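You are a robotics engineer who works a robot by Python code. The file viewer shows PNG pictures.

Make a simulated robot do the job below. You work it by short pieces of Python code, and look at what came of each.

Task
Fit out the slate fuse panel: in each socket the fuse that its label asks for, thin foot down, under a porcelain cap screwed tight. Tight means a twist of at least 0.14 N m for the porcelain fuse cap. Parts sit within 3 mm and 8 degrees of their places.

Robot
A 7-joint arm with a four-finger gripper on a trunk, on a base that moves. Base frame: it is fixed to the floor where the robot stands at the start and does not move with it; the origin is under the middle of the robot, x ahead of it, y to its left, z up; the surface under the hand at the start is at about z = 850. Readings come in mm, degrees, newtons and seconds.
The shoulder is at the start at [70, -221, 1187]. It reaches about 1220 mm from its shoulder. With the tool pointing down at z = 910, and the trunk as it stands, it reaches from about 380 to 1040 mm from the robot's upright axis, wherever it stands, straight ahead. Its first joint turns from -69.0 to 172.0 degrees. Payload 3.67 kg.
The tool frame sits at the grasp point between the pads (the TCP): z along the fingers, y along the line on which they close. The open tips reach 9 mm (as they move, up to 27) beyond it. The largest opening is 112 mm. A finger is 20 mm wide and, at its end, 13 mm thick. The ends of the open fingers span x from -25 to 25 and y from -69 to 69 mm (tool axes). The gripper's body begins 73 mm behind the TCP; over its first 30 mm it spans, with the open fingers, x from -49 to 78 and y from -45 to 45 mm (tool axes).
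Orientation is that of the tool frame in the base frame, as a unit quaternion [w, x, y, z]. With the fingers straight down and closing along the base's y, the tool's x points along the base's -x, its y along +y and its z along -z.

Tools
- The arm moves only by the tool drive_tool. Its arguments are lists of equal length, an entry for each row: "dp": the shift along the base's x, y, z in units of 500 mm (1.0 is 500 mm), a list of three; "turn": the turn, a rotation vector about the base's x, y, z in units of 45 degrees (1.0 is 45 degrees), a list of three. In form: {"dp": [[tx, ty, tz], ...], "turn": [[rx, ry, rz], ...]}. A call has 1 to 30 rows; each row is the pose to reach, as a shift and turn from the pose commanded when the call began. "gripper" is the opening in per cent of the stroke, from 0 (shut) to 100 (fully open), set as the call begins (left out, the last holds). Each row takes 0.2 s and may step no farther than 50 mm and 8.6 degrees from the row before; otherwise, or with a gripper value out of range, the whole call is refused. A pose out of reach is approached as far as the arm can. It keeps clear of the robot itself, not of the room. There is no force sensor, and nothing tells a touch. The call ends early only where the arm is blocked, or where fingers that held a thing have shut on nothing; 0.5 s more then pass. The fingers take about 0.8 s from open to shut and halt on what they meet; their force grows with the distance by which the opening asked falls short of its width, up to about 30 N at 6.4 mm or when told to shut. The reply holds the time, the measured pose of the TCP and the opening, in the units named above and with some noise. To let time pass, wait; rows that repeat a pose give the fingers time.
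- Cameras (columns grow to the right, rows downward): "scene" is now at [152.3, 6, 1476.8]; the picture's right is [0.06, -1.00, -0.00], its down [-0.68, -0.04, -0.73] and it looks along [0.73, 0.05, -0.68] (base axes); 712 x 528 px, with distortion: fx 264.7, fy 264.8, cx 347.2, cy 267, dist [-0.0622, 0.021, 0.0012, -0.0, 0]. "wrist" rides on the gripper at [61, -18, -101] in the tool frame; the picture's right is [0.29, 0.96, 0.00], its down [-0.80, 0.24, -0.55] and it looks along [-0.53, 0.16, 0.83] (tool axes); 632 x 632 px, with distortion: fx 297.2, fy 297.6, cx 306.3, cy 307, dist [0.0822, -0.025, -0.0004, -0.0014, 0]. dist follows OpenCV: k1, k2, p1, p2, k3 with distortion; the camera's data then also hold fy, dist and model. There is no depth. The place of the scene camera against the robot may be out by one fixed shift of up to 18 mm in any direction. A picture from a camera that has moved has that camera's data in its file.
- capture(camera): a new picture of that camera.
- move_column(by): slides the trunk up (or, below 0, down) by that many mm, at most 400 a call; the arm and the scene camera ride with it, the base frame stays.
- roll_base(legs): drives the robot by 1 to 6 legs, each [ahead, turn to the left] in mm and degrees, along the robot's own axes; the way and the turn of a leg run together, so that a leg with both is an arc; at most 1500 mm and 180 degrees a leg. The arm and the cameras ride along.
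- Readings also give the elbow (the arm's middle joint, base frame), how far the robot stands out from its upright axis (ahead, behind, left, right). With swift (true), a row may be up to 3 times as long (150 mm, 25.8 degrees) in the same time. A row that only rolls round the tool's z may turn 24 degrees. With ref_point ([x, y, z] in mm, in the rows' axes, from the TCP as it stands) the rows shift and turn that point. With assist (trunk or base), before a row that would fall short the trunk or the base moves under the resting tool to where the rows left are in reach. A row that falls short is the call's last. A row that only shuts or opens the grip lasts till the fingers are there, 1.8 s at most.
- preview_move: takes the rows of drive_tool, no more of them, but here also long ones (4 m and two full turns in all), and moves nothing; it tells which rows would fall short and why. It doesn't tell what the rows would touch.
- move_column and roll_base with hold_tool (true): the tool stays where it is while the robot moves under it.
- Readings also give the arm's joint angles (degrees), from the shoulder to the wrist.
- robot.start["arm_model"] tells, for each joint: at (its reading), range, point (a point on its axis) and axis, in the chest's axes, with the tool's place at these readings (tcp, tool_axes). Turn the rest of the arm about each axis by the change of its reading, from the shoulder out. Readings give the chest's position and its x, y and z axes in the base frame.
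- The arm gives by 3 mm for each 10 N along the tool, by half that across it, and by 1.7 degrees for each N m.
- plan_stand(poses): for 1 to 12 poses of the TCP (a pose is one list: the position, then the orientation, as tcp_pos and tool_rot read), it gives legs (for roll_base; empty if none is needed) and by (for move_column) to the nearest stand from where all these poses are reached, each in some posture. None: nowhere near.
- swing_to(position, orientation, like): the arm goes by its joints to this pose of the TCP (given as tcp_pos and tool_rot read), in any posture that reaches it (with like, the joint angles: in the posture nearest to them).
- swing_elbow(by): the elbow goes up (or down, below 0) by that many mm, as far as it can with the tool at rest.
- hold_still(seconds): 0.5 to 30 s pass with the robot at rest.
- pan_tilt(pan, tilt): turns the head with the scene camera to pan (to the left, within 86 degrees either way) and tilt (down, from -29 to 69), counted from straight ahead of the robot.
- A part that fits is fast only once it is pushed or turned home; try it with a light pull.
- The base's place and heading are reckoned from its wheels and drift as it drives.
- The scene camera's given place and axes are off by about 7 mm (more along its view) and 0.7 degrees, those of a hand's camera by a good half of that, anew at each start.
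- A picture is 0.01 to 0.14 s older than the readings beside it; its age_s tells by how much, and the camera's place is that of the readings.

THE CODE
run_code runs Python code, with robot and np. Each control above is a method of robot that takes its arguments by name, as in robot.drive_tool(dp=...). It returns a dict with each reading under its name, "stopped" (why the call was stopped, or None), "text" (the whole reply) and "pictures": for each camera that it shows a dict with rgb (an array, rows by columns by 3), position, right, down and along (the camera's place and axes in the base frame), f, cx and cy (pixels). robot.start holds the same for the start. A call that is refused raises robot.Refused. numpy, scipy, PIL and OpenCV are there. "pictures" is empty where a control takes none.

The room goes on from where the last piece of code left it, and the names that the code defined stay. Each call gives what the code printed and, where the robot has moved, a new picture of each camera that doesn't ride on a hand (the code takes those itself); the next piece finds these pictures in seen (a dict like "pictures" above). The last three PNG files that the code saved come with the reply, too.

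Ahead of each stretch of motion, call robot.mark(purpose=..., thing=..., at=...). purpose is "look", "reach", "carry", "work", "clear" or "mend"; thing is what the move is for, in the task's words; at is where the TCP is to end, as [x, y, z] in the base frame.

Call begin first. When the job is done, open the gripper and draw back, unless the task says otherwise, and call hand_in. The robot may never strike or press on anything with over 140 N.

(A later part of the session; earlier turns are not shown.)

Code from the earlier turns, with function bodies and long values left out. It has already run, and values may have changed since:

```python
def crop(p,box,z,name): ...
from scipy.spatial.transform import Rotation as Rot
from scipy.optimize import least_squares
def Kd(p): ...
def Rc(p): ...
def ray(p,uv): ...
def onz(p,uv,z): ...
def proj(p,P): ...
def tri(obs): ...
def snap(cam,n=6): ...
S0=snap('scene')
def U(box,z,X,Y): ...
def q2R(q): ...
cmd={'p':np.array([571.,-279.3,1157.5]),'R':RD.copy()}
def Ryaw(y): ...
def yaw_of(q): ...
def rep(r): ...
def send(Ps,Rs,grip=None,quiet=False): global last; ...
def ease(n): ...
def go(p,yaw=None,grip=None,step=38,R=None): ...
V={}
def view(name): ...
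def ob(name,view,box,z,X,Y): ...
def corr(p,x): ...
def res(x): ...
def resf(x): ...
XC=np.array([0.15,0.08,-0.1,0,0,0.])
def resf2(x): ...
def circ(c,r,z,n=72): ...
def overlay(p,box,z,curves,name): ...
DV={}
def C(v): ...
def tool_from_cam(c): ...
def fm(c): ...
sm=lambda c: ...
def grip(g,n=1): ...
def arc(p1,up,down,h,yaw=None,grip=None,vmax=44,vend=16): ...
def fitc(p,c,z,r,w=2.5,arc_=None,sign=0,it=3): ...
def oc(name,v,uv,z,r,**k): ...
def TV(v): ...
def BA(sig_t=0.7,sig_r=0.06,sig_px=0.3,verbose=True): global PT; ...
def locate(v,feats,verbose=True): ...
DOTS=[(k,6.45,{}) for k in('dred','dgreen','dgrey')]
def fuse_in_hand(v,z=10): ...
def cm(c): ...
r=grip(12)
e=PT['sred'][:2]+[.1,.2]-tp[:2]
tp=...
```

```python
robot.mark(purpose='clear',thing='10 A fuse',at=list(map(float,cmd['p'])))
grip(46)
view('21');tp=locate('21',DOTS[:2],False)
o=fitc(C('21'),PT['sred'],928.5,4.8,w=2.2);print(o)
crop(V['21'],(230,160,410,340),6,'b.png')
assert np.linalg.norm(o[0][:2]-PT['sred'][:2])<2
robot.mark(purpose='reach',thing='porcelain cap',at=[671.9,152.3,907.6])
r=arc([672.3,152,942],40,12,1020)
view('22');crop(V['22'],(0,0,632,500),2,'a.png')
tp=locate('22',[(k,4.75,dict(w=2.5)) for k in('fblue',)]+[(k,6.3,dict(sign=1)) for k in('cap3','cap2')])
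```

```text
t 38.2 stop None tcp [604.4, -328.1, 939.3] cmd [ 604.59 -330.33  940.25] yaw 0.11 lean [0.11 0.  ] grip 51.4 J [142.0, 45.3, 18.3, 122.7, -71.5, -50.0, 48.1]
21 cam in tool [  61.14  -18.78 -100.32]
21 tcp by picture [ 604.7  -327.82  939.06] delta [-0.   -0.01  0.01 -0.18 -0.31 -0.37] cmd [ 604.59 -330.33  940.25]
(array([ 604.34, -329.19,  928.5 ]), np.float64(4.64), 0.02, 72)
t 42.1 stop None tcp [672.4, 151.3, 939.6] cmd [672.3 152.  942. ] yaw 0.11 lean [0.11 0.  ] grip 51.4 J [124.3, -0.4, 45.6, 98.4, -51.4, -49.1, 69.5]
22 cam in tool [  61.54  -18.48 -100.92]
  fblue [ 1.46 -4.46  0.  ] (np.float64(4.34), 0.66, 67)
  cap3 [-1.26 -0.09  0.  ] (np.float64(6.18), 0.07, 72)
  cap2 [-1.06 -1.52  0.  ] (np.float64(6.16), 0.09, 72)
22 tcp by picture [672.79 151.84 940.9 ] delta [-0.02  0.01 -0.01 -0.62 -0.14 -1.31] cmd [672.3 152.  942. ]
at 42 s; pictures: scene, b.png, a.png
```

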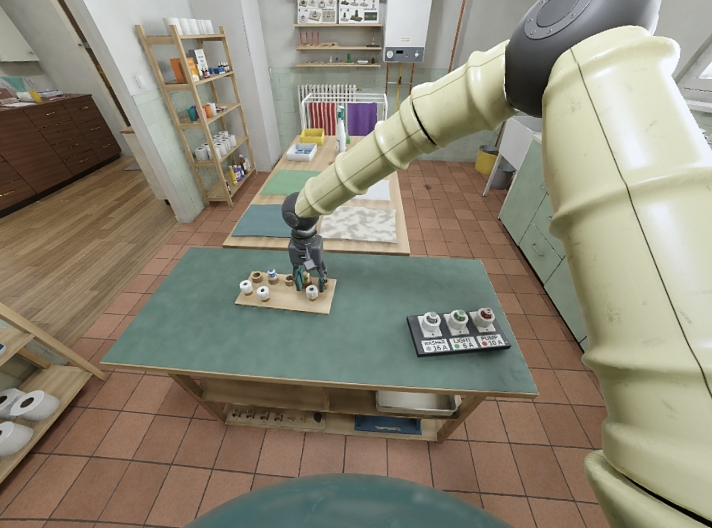

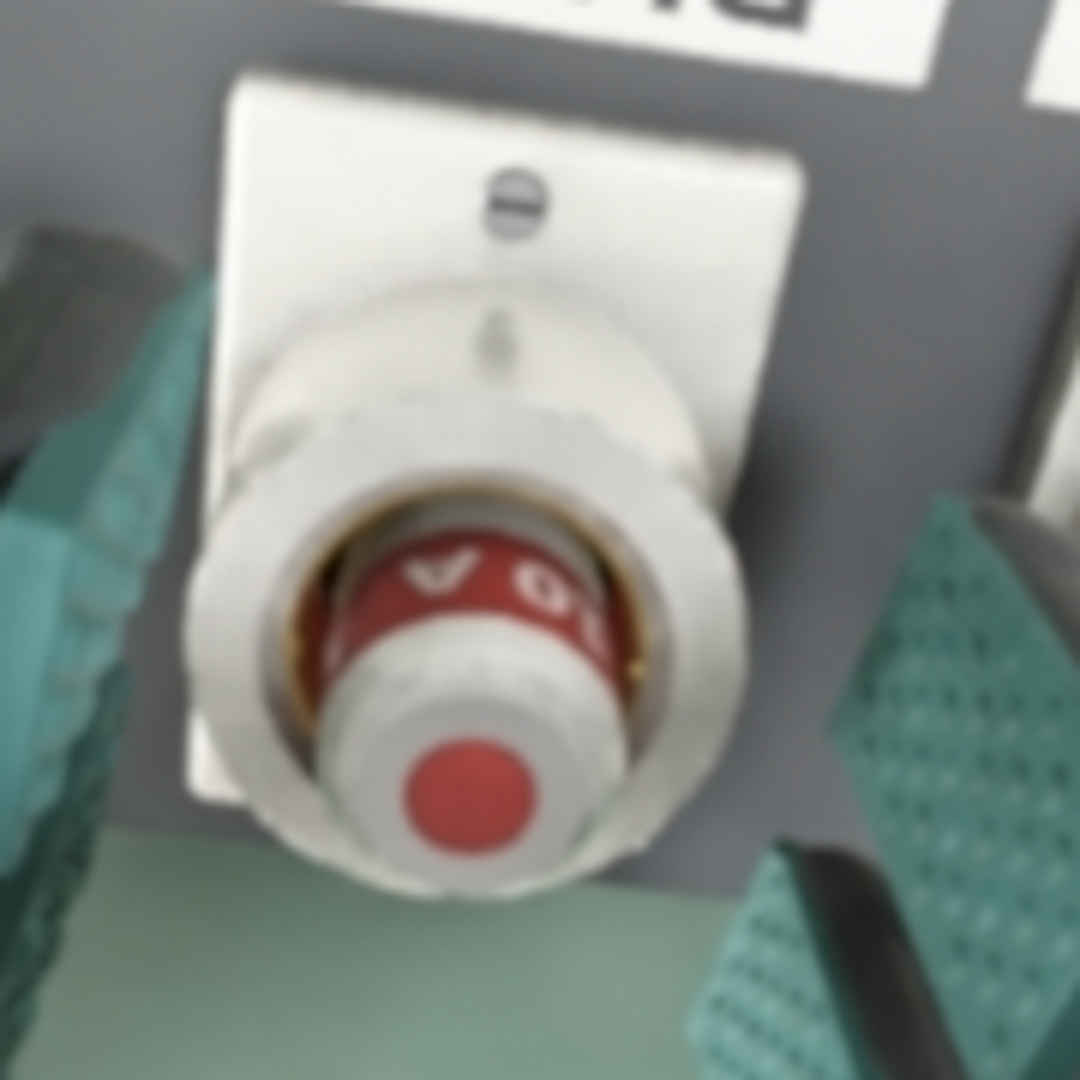

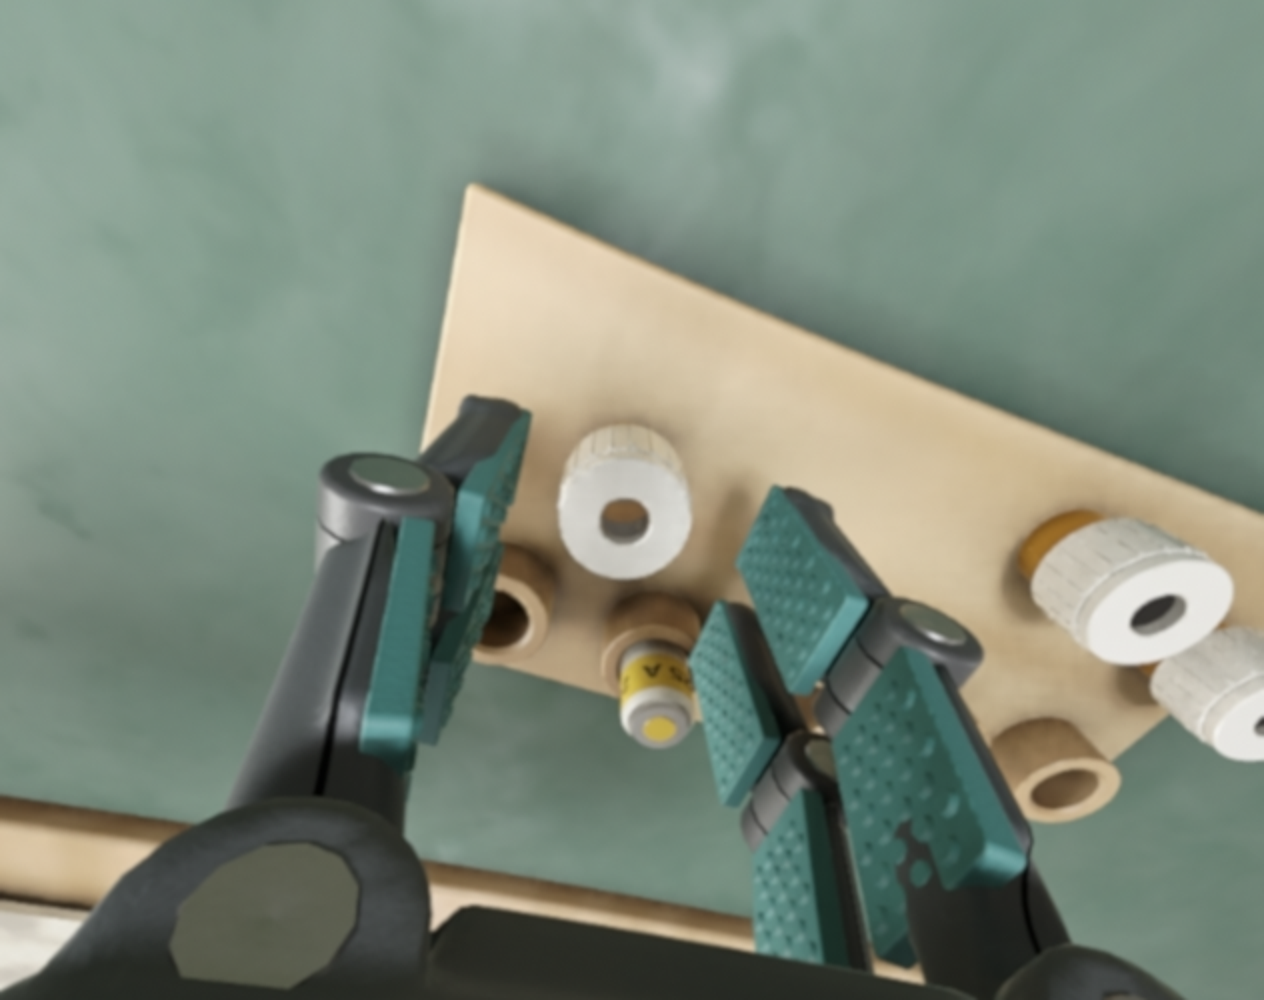

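```python
go([671.8,152.6,908],step=16)
view('23');tp=locate('23',[(k,4.75,dict(w=2.5)) for k in('fyel',)]+[(k,6.3,dict(sign=1)) for k in('cap3',)])
e=PT['cap3'][:2]+[.1,.3]-tp[:2];print(e)
if np.linalg.norm(e)>2: go(cmd['p']+np.r_[e,0])
r=grip(26.5)
view('24');crop(V['24'],(230,180,410,360),6,'a.png')
def cap_in_hand(v,z=9.): return fitc(TV(v),(0.1,-0.4),z,6.3,w=2.2)
print(cap_in_hand('24',tp[2]-898.6))
for yw in (170,185,200,215):
    tgt=np.array([604.8,-330,990]);print(yw,robot.preview_move(dp=[[0,0,.2],list((tgt-cmd['p'])/1000+[0,0,.1]),list((tgt-cmd['p'])/500)],turn=[[0,0,0],[0,0,yw/90],[0,0,yw/45]])['text'])
```

```text
t 43.3 stop None tcp [672.5, 150.9, 907.8] cmd [671.8 152.6 908. ] yaw 0.00 lean [0.11 0.  ] grip 51.4 J [122.2, -1.5, 44.2, 98.2, -53.0, -46.7, 70.6]
23 cam in tool [ 61.4  -18.5  -99.32]
  fyel [-0.05  0.11  0.  ] (np.float64(4.66), 0.09, 72)
  cap3 [-0.06  0.36  0.  ] (np.float64(6.34), 0.08, 72)
23 tcp by picture [672.35 151.63 906.37] delta [-0.    0.01 -0.04  0.03 -0.33 -0.13] cmd [671.8 152.6 908. ]
[-0.33  0.94]
t 43.8 stop None tcp [672.6, 151.0, 907.7] cmd [671.8 152.6 908. ] yaw 0.11 lean [0.11 0.  ] grip 32.5 J [122.2, -1.5, 44.2, 98.2, -53.0, -46.7, 70.6]
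24 cam in tool [ 61.44 -18.38 -99.42]
(array([ 0.46, -0.66,  7.77]), np.float64(6.39), 0.08, 72)
170 every row is in reach
185 every row is in reach
200 every row is in reach
215 every row is in reach
at 44 s; pictures: scene, a.png
```

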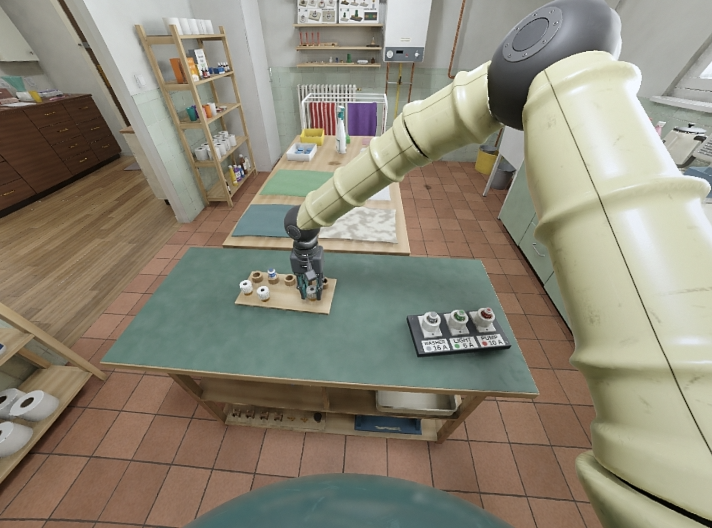

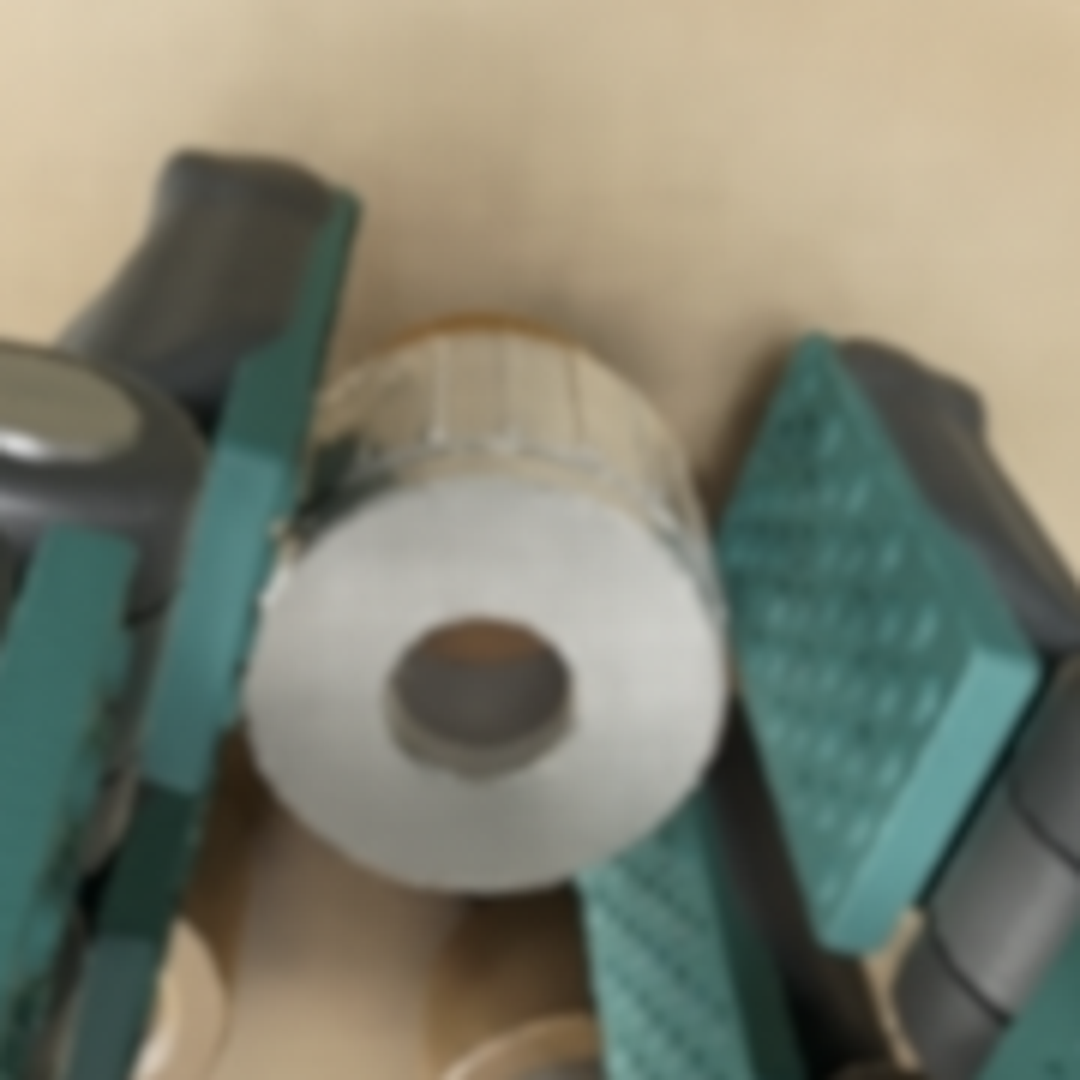

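```python
for k,s,vs in(('igrey','sgrey',['9','12','13','14','15','18']),('igreen','sgreen',['15','18','19','20'])):
    o=[]
    for v in vs:
        f_=fitc(C(v),PT[s],928.3,4.75,w=2);print(k,v,f_)
        if f_[2]<.15:o.append((C(v),proj(C(v),f_[0])[0]))
    PT[k],e=tri(o);print(k,PT[k],e)
for s,vs in(('sgrey',['12','18']),('sgreen',['6','7','18']),('sred',['12','13','21'])):
    for v in vs: print(s,v,fitc(C(v),PT[s],908.8,22,w=1.5))
robot.mark(purpose='carry',thing='porcelain cap',at=[604.8,-330,947])
cmd['yaw']=0
r=arc([604.8,-330,995],45,15,1035,yaw=195);print(r['text'])
view('25');crop(V['25'],(0,0,632,500),2,'a.png');print(cap_in_hand('25',8.4))
```

```text
igrey 9 (array([ 581.48, -181.41,  928.3 ]), np.float64(4.79), 0.05, 72)
igrey 12 (array([ 582. , -181. ,  928.3]), np.float64(4.41), 0.09, 72)
igrey 13 (array([ 581.89, -180.96,  928.3 ]), np.float64(4.51), 0.06, 72)
igrey 14 (array([ 581.99, -181.08,  928.3 ]), np.float64(4.57), 0.06, 72)
igrey 15 (array([ 581.94, -180.98,  928.3 ]), np.float64(4.51), 0.05, 72)
igrey 18 (array([ 582.07, -181.  ,  928.3 ]), np.float64(4.59), 0.06, 72)
igrey [ 581.82 -181.25  928.51] [0.43, 0.14, 0.1, 0.08, 0.07, 0.2]
igreen 15 (array([ 592.6 , -255.71,  928.3 ]), np.float64(4.71), 0.04, 72)
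igreen 18 (array([ 592.65, -255.82,  928.3 ]), np.float64(4.71), 0.08, 72)
igreen 19 (array([ 592.61, -255.76,  928.3 ]), np.float64(4.8), 0.05, 72)
igreen 20 (array([ 592.48, -255.76,  928.3 ]), np.float64(4.81), 0.08, 72)
igreen [ 592.62 -255.71  928.21] [0.02, 0.08, 0.02, 0.1]
sgrey 12 (array([ 581.25, -181.75,  908.8 ]), np.float64(22.1), 0.1, 72)
sgrey 18 (array([ 581.31, -182.08,  908.8 ]), np.float64(22.03), 0.09, 71)
sgreen 6 (array([ 592.73, -255.53,  908.8 ]), np.float64(21.87), 0.13, 71)
sgreen 7 (array([ 592.61, -255.37,  908.8 ]), np.float64(21.78), 0.09, 72)
sgreen 18 (array([ 592.86, -255.94,  908.8 ]), np.float64(22.08), 0.1, 72)
sred 12 (array([ 604.56, -329.66,  908.8 ]), np.float64(21.74), 0.15, 72)
sred 13 (array([ 604.3 , -329.57,  908.8 ]), np.float64(21.73), 0.13, 72)
sred 21 (array([ 604.1 , -329.64,  908.8 ]), np.float64(21.98), 0.16, 72)
t 50.4 stop None tcp [607.8, -331.0, 994.9] cmd [ 604.8 -330.   995. ] yaw -164.94 lean [0. 0.] grip 32.1 J [124.8, 64.5, 52.3, 122.1, -80.7, -77.9, -143.3]
clock: 50.4
tcp_pos: [607.8, -331.0, 994.9]
tool_rot: [0.0, 0.991, 0.131, 0.0]
grip_width: 32.1
joint angles: [124.8, 64.5, 52.3, 122.1, -80.7, -77.9, -143.3]
elbow: [287.0, -677.4, 1310.4]
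joints allow a turn about the tool's z of: [360.0, -30.0]
trunk travel left (down, up): [-635.0, 205.0]
robot x, y, heading: [-1.7, -0.2, 0.1]
stands out: [687.0, 280.0, 300.0, 773.0]
chest position: [0.6, -2.9, 1187.2]
chest axes: [[1.0, 0.0, -0.0003], [0.0, 1.0, 0.0007], [0.0003, -0.0007, 1.0]]
head pan, tilt: [3.6, 42.7]
25 cam in tool [  59.98  -17.   -100.2 ]
(array([ 0.39, -0.06,  8.4 ]), np.float64(6.5), 0.2, 72)
at 50 s; pictures: scene, a.png
```

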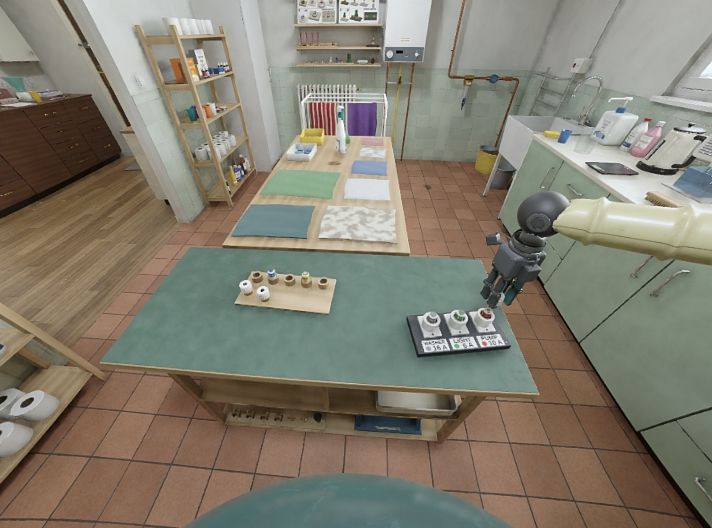

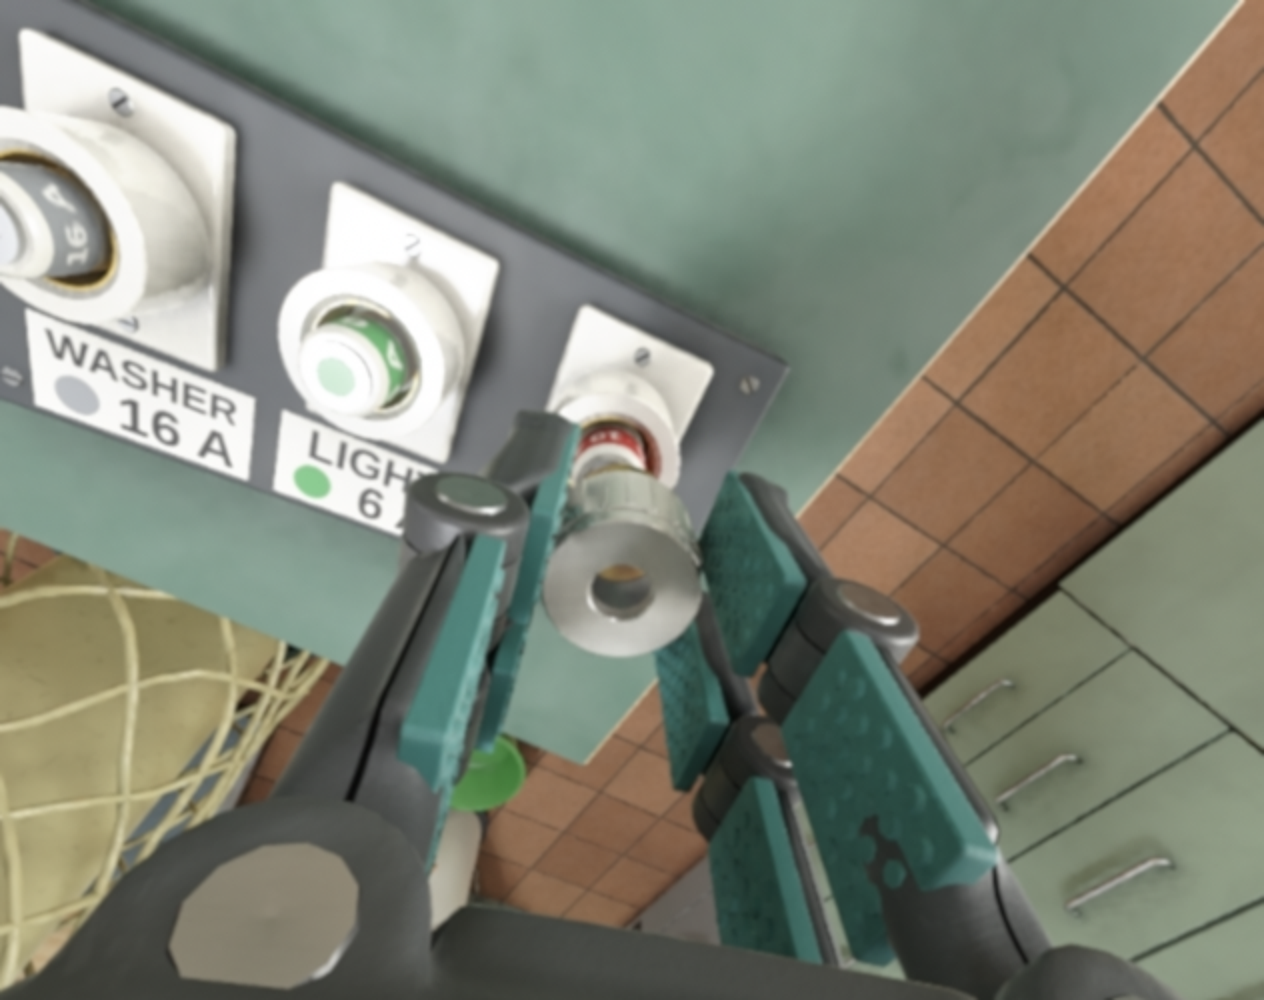

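```python
print('counter edge',onz(S0,(712,255),900),onz(S0,(600,187),900))
for s in('grey','green','red'): PT['o'+s]=np.r_[PT['s'+s][:2],908.2]
def locate(v,feats,verbose=True):
    """refine a view's pose from known level circles; gives the TCP"""
    d=np.zeros(6)
    for it in range(2):
        c0=corr(V[v],XC+d);uv=[];P=[]
        for k,r,kw in feats:
            try:
                o=fitc(c0,PT[k],PT[k][2],r,**kw);good=o[2]<.2 and o[3]>30 and abs(o[1]-r)<.45
                if verbose and it:print(' ',k,o[0]-PT[k],o[1:],good)
                if good: uv.append(proj(c0,o[0])[0]);P.append(PT[k])
            except Exception as e: pass
        if not P: print('no features');break
        d=least_squares(lambda d:np.r_[((proj(corr(V[v],XC+d),P)-uv)/.2).ravel(),d[:3]/.07,d[3:]/1.],np.zeros(6),loss='soft_l1',f_scale=2).x
    DV[v]=XC+d;tp,R=tool_from_cam(C(v));M=R@V[v]['cmdR'].T
    print(v,'n',len(P),'tcp by picture',tp,'rot err',Rot.from_matrix(M).as_rotvec(degrees=True),'delta',d,'cmd',V[v]['cmd']);return tp
PF=DOTS+[(k,4.7,dict(w=2.2)) for k in('igrey','igreen')]+[(k,22,dict(w=2.2)) for k in('ogrey','ogreen')]
tp=locate('25',PF+[('ored',22,dict(w=2.2,arc_=(-80,60)))])
print(fitc(TV('25'),(0,0),8.4,16.6,w=1.2),fitc(TV('24'),(0,0),8.4,16.6,w=1.2))
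c=C('25');tp,R=tool_from_cam(c)
cc=(0.2,-.4)
overlay(c,(250,170,390,340),6,[circ(PT['sred'],14,905.8),circ(PT['sred'],22,908.2),circ((604.4,-329.2),11,923.3)]+[circ(cc,r_,z_)@R.T+tp for r_,z_ in((16.6,8.4),(17.5,34.4),(12.9,50.4))],'a.png')
```

```text
counter edge [  922.07 -1235.68   900.  ] [ 1460.92 -1206.51   900.  ]
  dred [1.05 1.24 0.  ] (np.float64(8.71), 0.55, 69) False
  dgreen [ 0.03 -0.14  0.  ] (np.float64(6.35), 0.03, 72) True
  dgrey [ 0.   -0.08  0.  ] (np.float64(6.42), 0.03, 72) True
  igreen [ 0.1  -0.06  0.  ] (np.float64(4.5), 0.05, 72) True
  ogrey [ 0.06 -0.04  0.  ] (np.float64(22.1), 0.15, 43) True
  ogreen [-0.11  0.1   0.  ] (np.float64(22.02), 0.17, 72) True
  ored [ 0.71 -0.3   0.  ] (np.float64(21.55), 0.22, 47) False
25 n 5 tcp by picture [ 606.72 -332.17  995.25] rot err [-0.01  0.12  0.08] delta [ 0.03 -0.13  0.01  0.08 -1.84 -0.93] cmd [ 604.8 -330.   995. ]
(array([ 0.05, -0.21,  8.4 ]), np.float64(16.16), 0.2, 71) (array([ 0.16, -0.28,  8.4 ]), np.float64(16.43), 0.12, 72)
at 50 s; pictures: a.png
```

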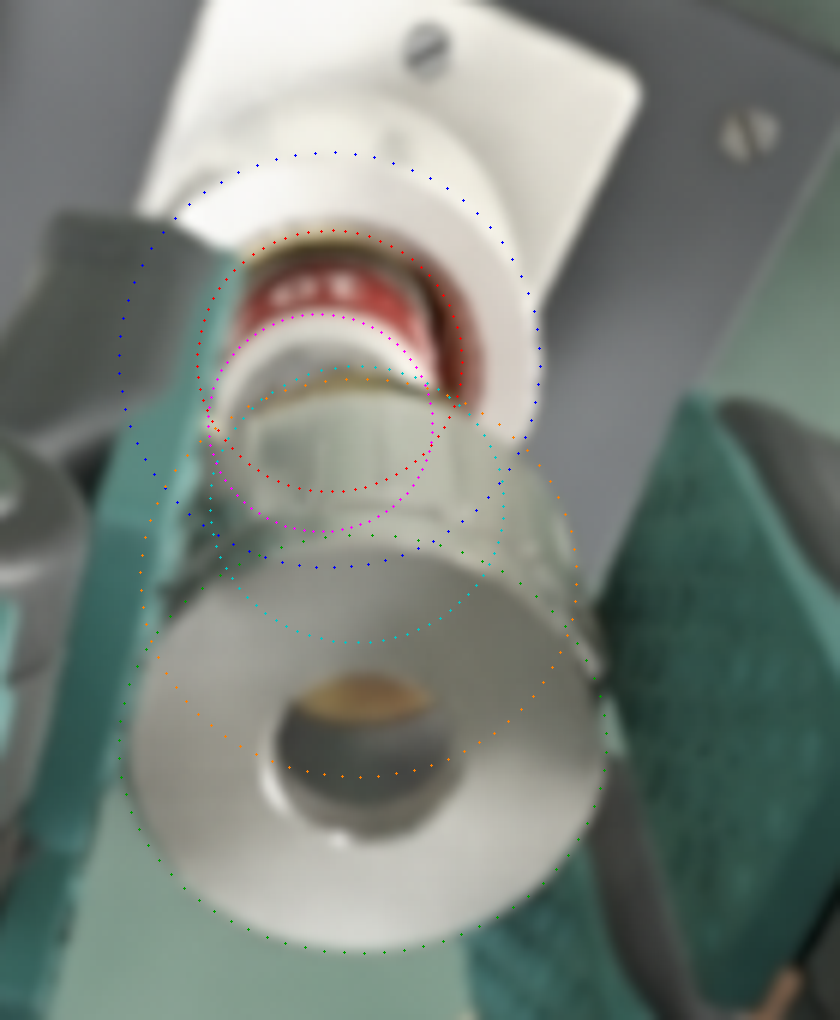

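```python
go([603.9,-328.6,979],step=10)
view('26');tp=locate('26',PF,False)
```

```text
t 51.9 stop None tcp [605.5, -331.1, 979.2] cmd [ 603.9 -328.6  979. ] yaw -164.94 lean [0. 0.] grip 32.1 J [123.3, 64.6, 52.3, 122.5, -82.0, -77.0, -142.7]
26 cam in tool [  61.17  -18.34 -101.8 ]
26 n 4 tcp by picture [ 604.52 -330.66  980.13] rot err [ 0.06 -0.03  0.09] delta [-0.05  0.01 -0.06 -0.89 -1.99 -0.1 ] cmd [ 603.9 -328.6  979. ]
at 52 s; pictures: scene
```

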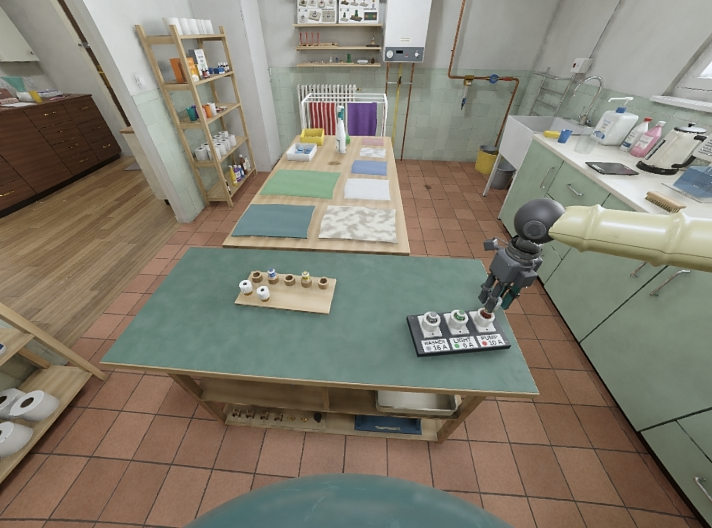

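```python
go([604.0,-328.0,959],step=7)
view('27');tp=locate('27',PF,False)
def cap_in_hand(v,z=8.4): return fitc(TV(v),(0.1,-0.3),z,16.4,w=1.8)
print(cap_in_hand('27'))
crop(np.hstack([V[v]['rgb'][180:340,250:380] for v in('26','27')]),(0,0,260,160),5,'a.png')
```

```text
t 52.9 stop None tcp [604.5, -330.6, 957.3] cmd [ 604. -328.  959.] yaw -164.94 lean [0. 0.] grip 32.1 J [122.1, 64.3, 51.1, 122.7, -83.6, -75.2, -142.2]
27 cam in tool [  60.5   -17.79 -101.7 ]
27 n 3 tcp by picture [ 603.5  -330.84  959.23] rot err [-0.02  0.2   0.  ] delta [ 0.03 -0.03  0.04  0.03 -1.83 -0.93] cmd [ 604. -328.  959.]
(array([-0.05, -0.3 ,  8.4 ]), np.float64(16.2), 0.18, 72)
at 53 s; pictures: scene, a.png
```

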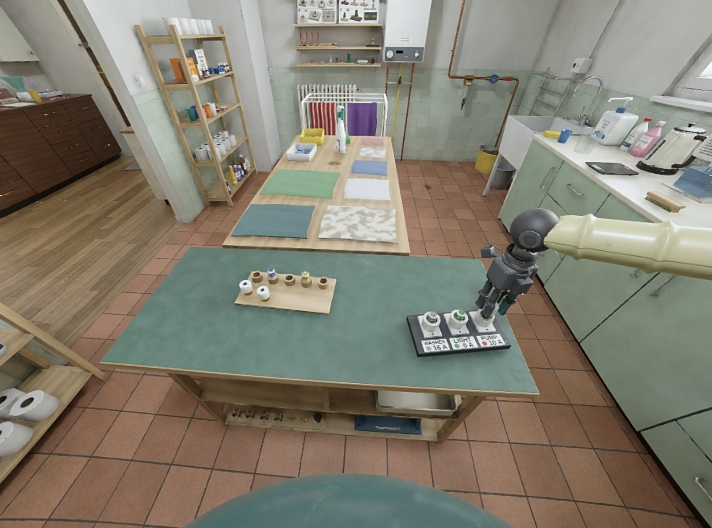

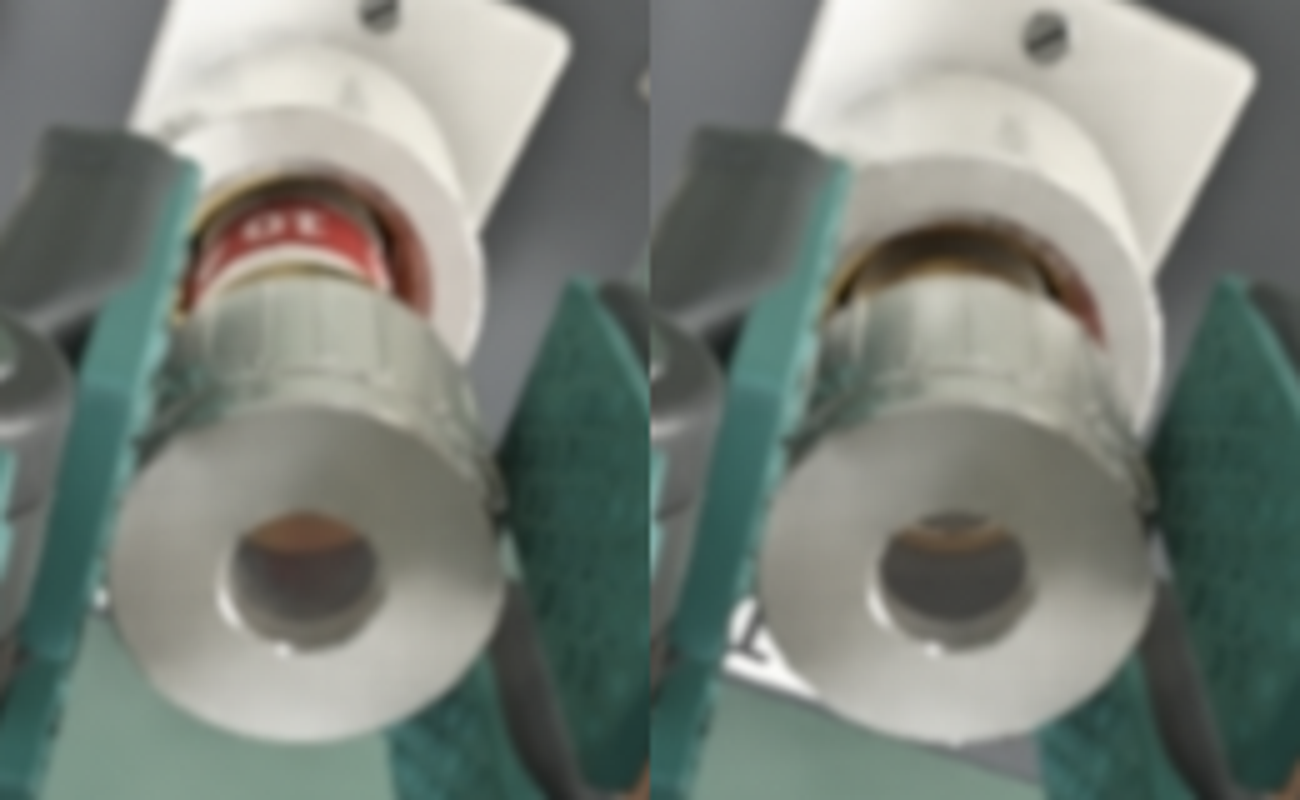

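```python
go([604.9,-327.8,948],step=4)
view('28');tp=locate('28',PF+[('ored',22,dict(w=2.2,arc_=(-70,50)))])
print(cap_in_hand('28'))
crop(np.hstack([V[v]['rgb'][180:340,250:380] for v in('27','28')]),(0,0,260,160),5,'a.png')
```

```text
t 53.8 stop None tcp [605.2, -328.8, 953.9] cmd [ 604.9 -327.8  948. ] yaw -164.94 lean [ 0.03 -0.23] grip 32.1 J [121.7, 64.1, 50.7, 122.6, -84.2, -74.5, -142.0]
28 cam in tool [ 61.17 -16.99 -99.6 ]
  dred [-1.32 -1.34  0.  ] (np.float64(3.89), 0.62, 72) False
  dgreen [-0.08  0.    0.  ] (np.float64(6.46), 0.01, 72) True
  igreen [ 0.14 -0.08  0.  ] (np.float64(4.78), 0.02, 72) True
  ogrey [0.6  0.88 0.  ] (np.float64(22.66), 0.02, 6) False
  ogreen [-0.12  0.1   0.  ] (np.float64(22.11), 0.11, 72) True
  ored [-1.79 -1.34  0.  ] (np.float64(23.09), 0.12, 40) False
28 n 3 tcp by picture [ 604.75 -330.59  954.28] rot err [-0.21  0.   -0.03] delta [ 0.02  0.01  0.02 -0.78 -0.95 -1.64] cmd [ 604.9 -327.8  948. ]
(array([-0.14, -0.27,  8.4 ]), np.float64(16.32), 0.3, 71)
at 54 s; pictures: scene, a.png
```

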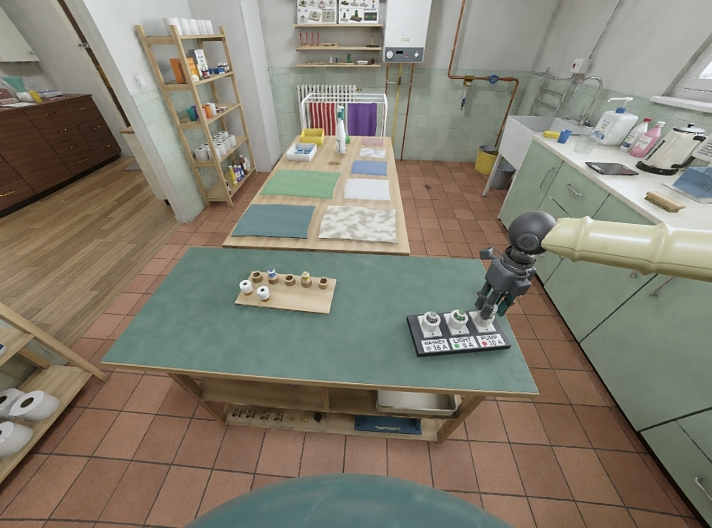

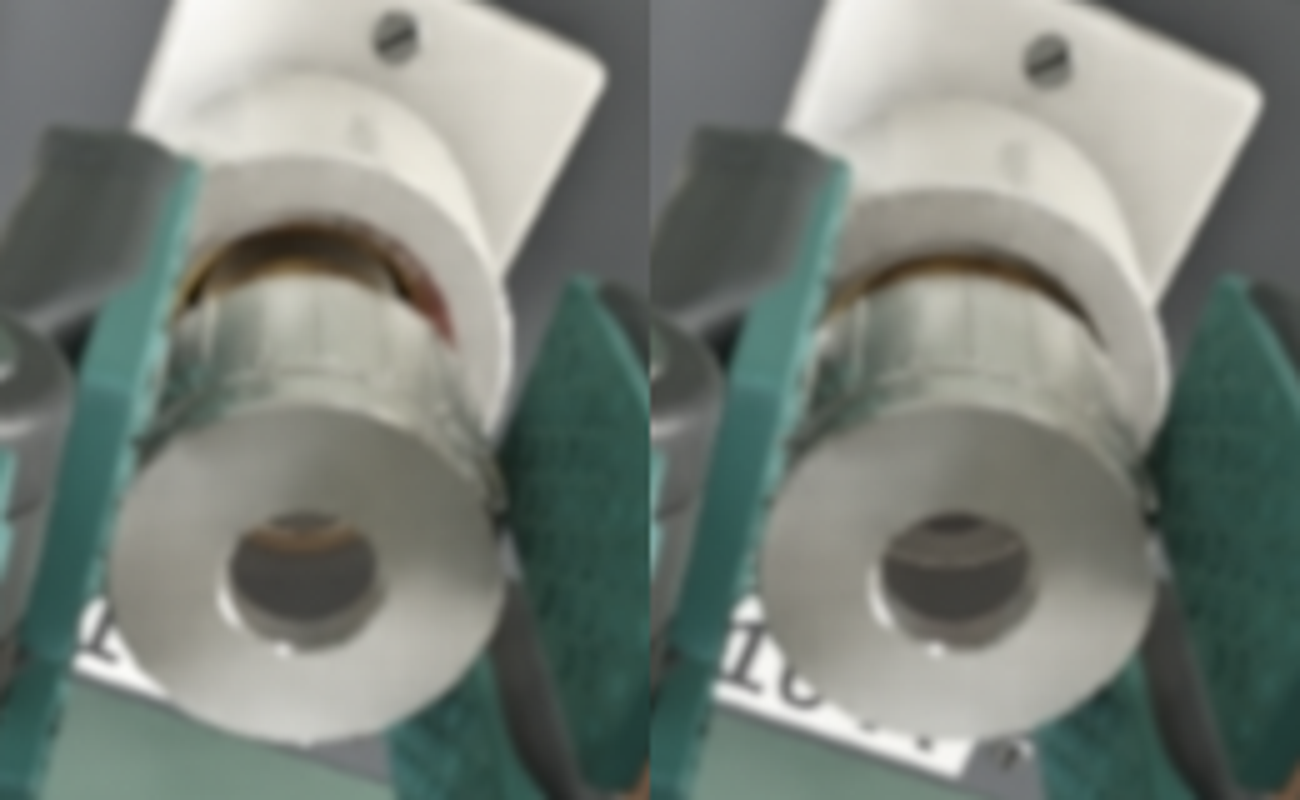

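```python
def cm(c): return [circ(c,6.4,898.6),circ(c,16.5,898.6),circ(c,17.4,894.6),circ(c,17.4,873.6),circ(c,12.7,856.6)]
overlay(C('22'),(495,240,632,345),9,cm(PT['cap2']),'a.png')
overlay(C('6'),(560,365,632,440),12,cm(PT['cap3']),'b.png')
S2=snap('scene');crop(S2,(440,280,520,345),14,'c.png')
```

```text
at 54 s; pictures: a.png, b.png, c.png
```

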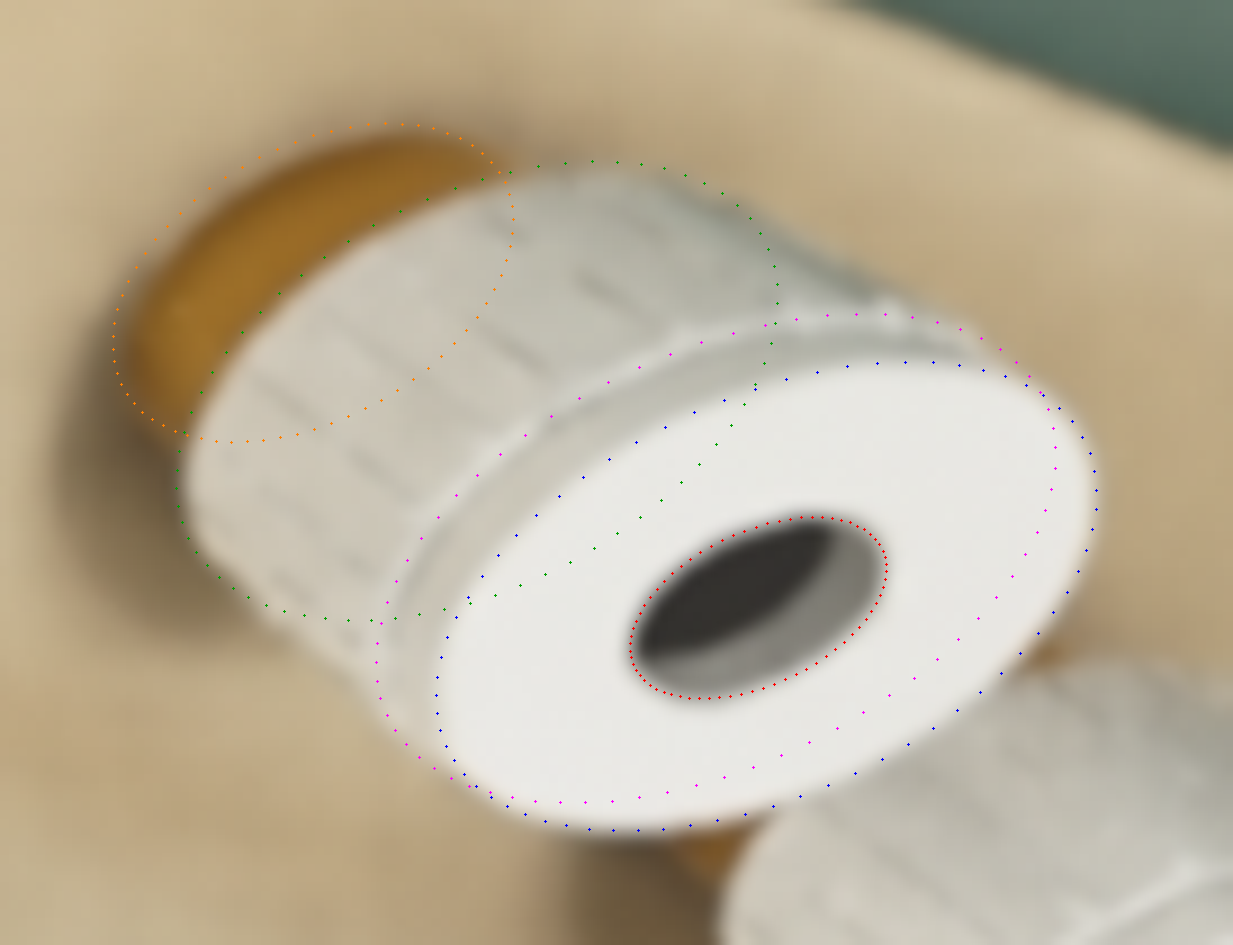

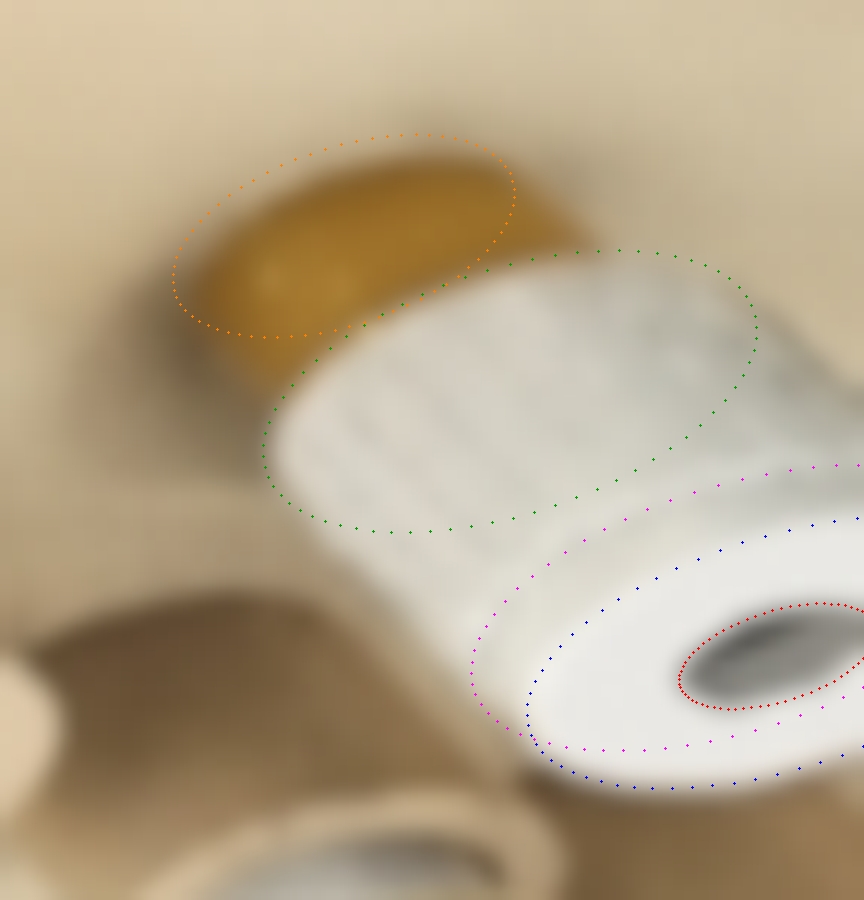

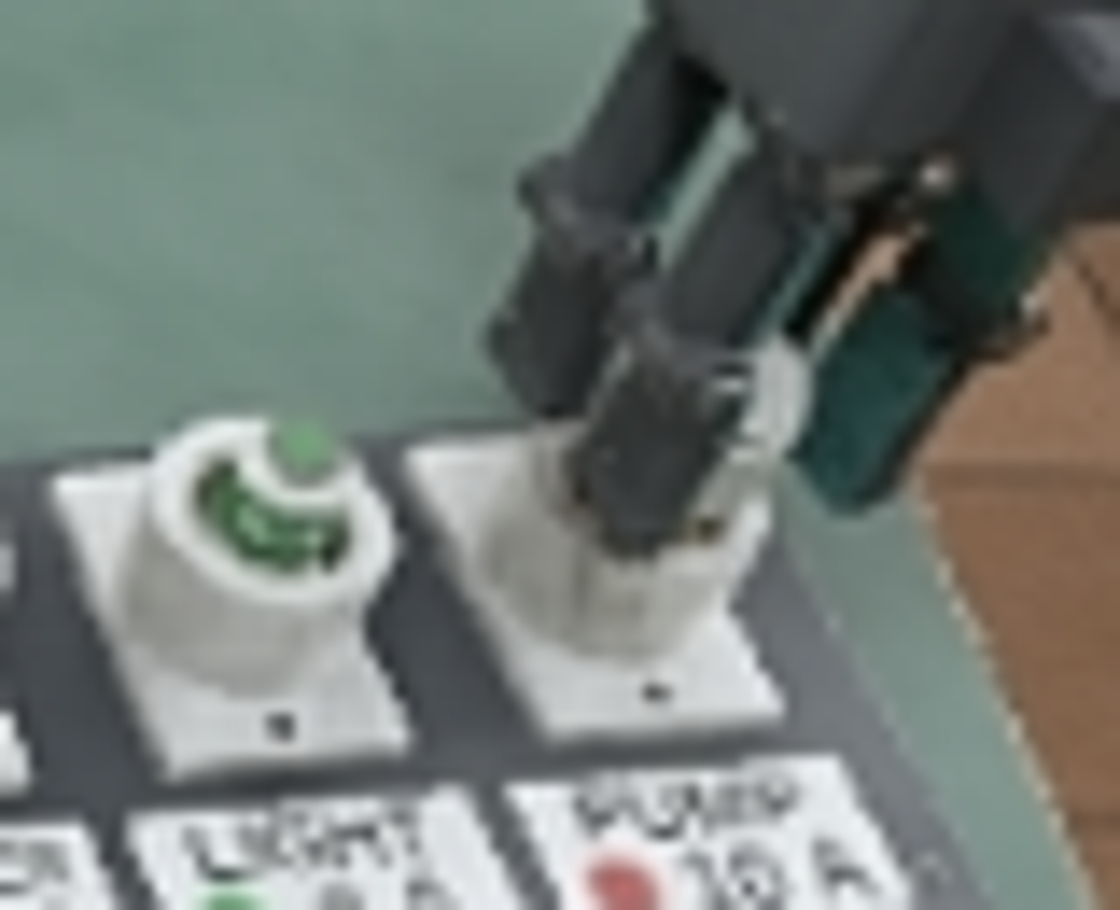

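```python
def twist(dyaw,p1=None,rate=15,grip=None):
    n=int(np.ceil(abs(dyaw)/rate));y0=cmd['yaw'];p0=cmd['p'].copy();p1=p0 if p1 is None else np.array(p1,float)
    s=np.arange(1,n+1)/n
    r=send([p0+(p1-p0)*a for a in s],[Ryaw(y0+dyaw*a) for a in s],grip);cmd['yaw']=y0+dyaw
    print('  yaw lag %.2f'%((yaw_of(r['tool_rot'])-cmd['yaw']+180)%360-180));return r
robot.mark(purpose='work',thing='porcelain cap',at=[604.8,-330,944])
r=twist(-90,[604.8,-328.3,950])
view('29');tp=locate('29',PF)
print(cap_in_hand('29'))
crop(np.hstack([V[v]['rgb'][180:340,250:380] for v in('28','29')]),(0,0,260,160),5,'a.png');crop(V['29'],(0,0,632,500),2,'b.png')
```

```text
t 55.5 stop None tcp [605.5, -330.1, 951.8] cmd [ 604.8 -328.3  950. ] yaw 105.11 lean [-0.34  0.12] grip 32.1 J [122.8, 63.4, 48.9, 122.4, -83.5, -73.6, -52.2]
  yaw lag 0.11
29 cam in tool [  60.41  -17.35 -100.61]
  dred [0.07 1.33 0.  ] (np.float64(3.81), 0.54, 71) False
  dgreen [-0.5  -0.47  0.  ] (np.float64(6.63), 0.2, 72) False
  dgrey [0.16 0.09 0.  ] (np.float64(6.26), 0.04, 71) True
  igrey [ 0.98 -0.47  0.  ] (np.float64(4.02), 0.35, 72) False
  igreen [-0.07 -0.03  0.  ] (np.float64(4.84), 0.05, 72) True
  ogrey [-0.09  0.25  0.  ] (np.float64(22.14), 0.51, 72) False
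  ogreen [-0.41  0.18  0.  ] (np.float64(22.14), 0.4, 71) False
29 n 2 tcp by picture [ 604.16 -330.09  951.92] rot err [0.05 0.26 0.08] delta [-0.    0.03 -0.02  0.29 -0.91 -0.53] cmd [ 604.8 -328.3  950. ]
(array([-0.32,  0.1 ,  8.4 ]), np.float64(16.27), 0.22, 70)
at 55 s; pictures: scene, a.png, b.png
```

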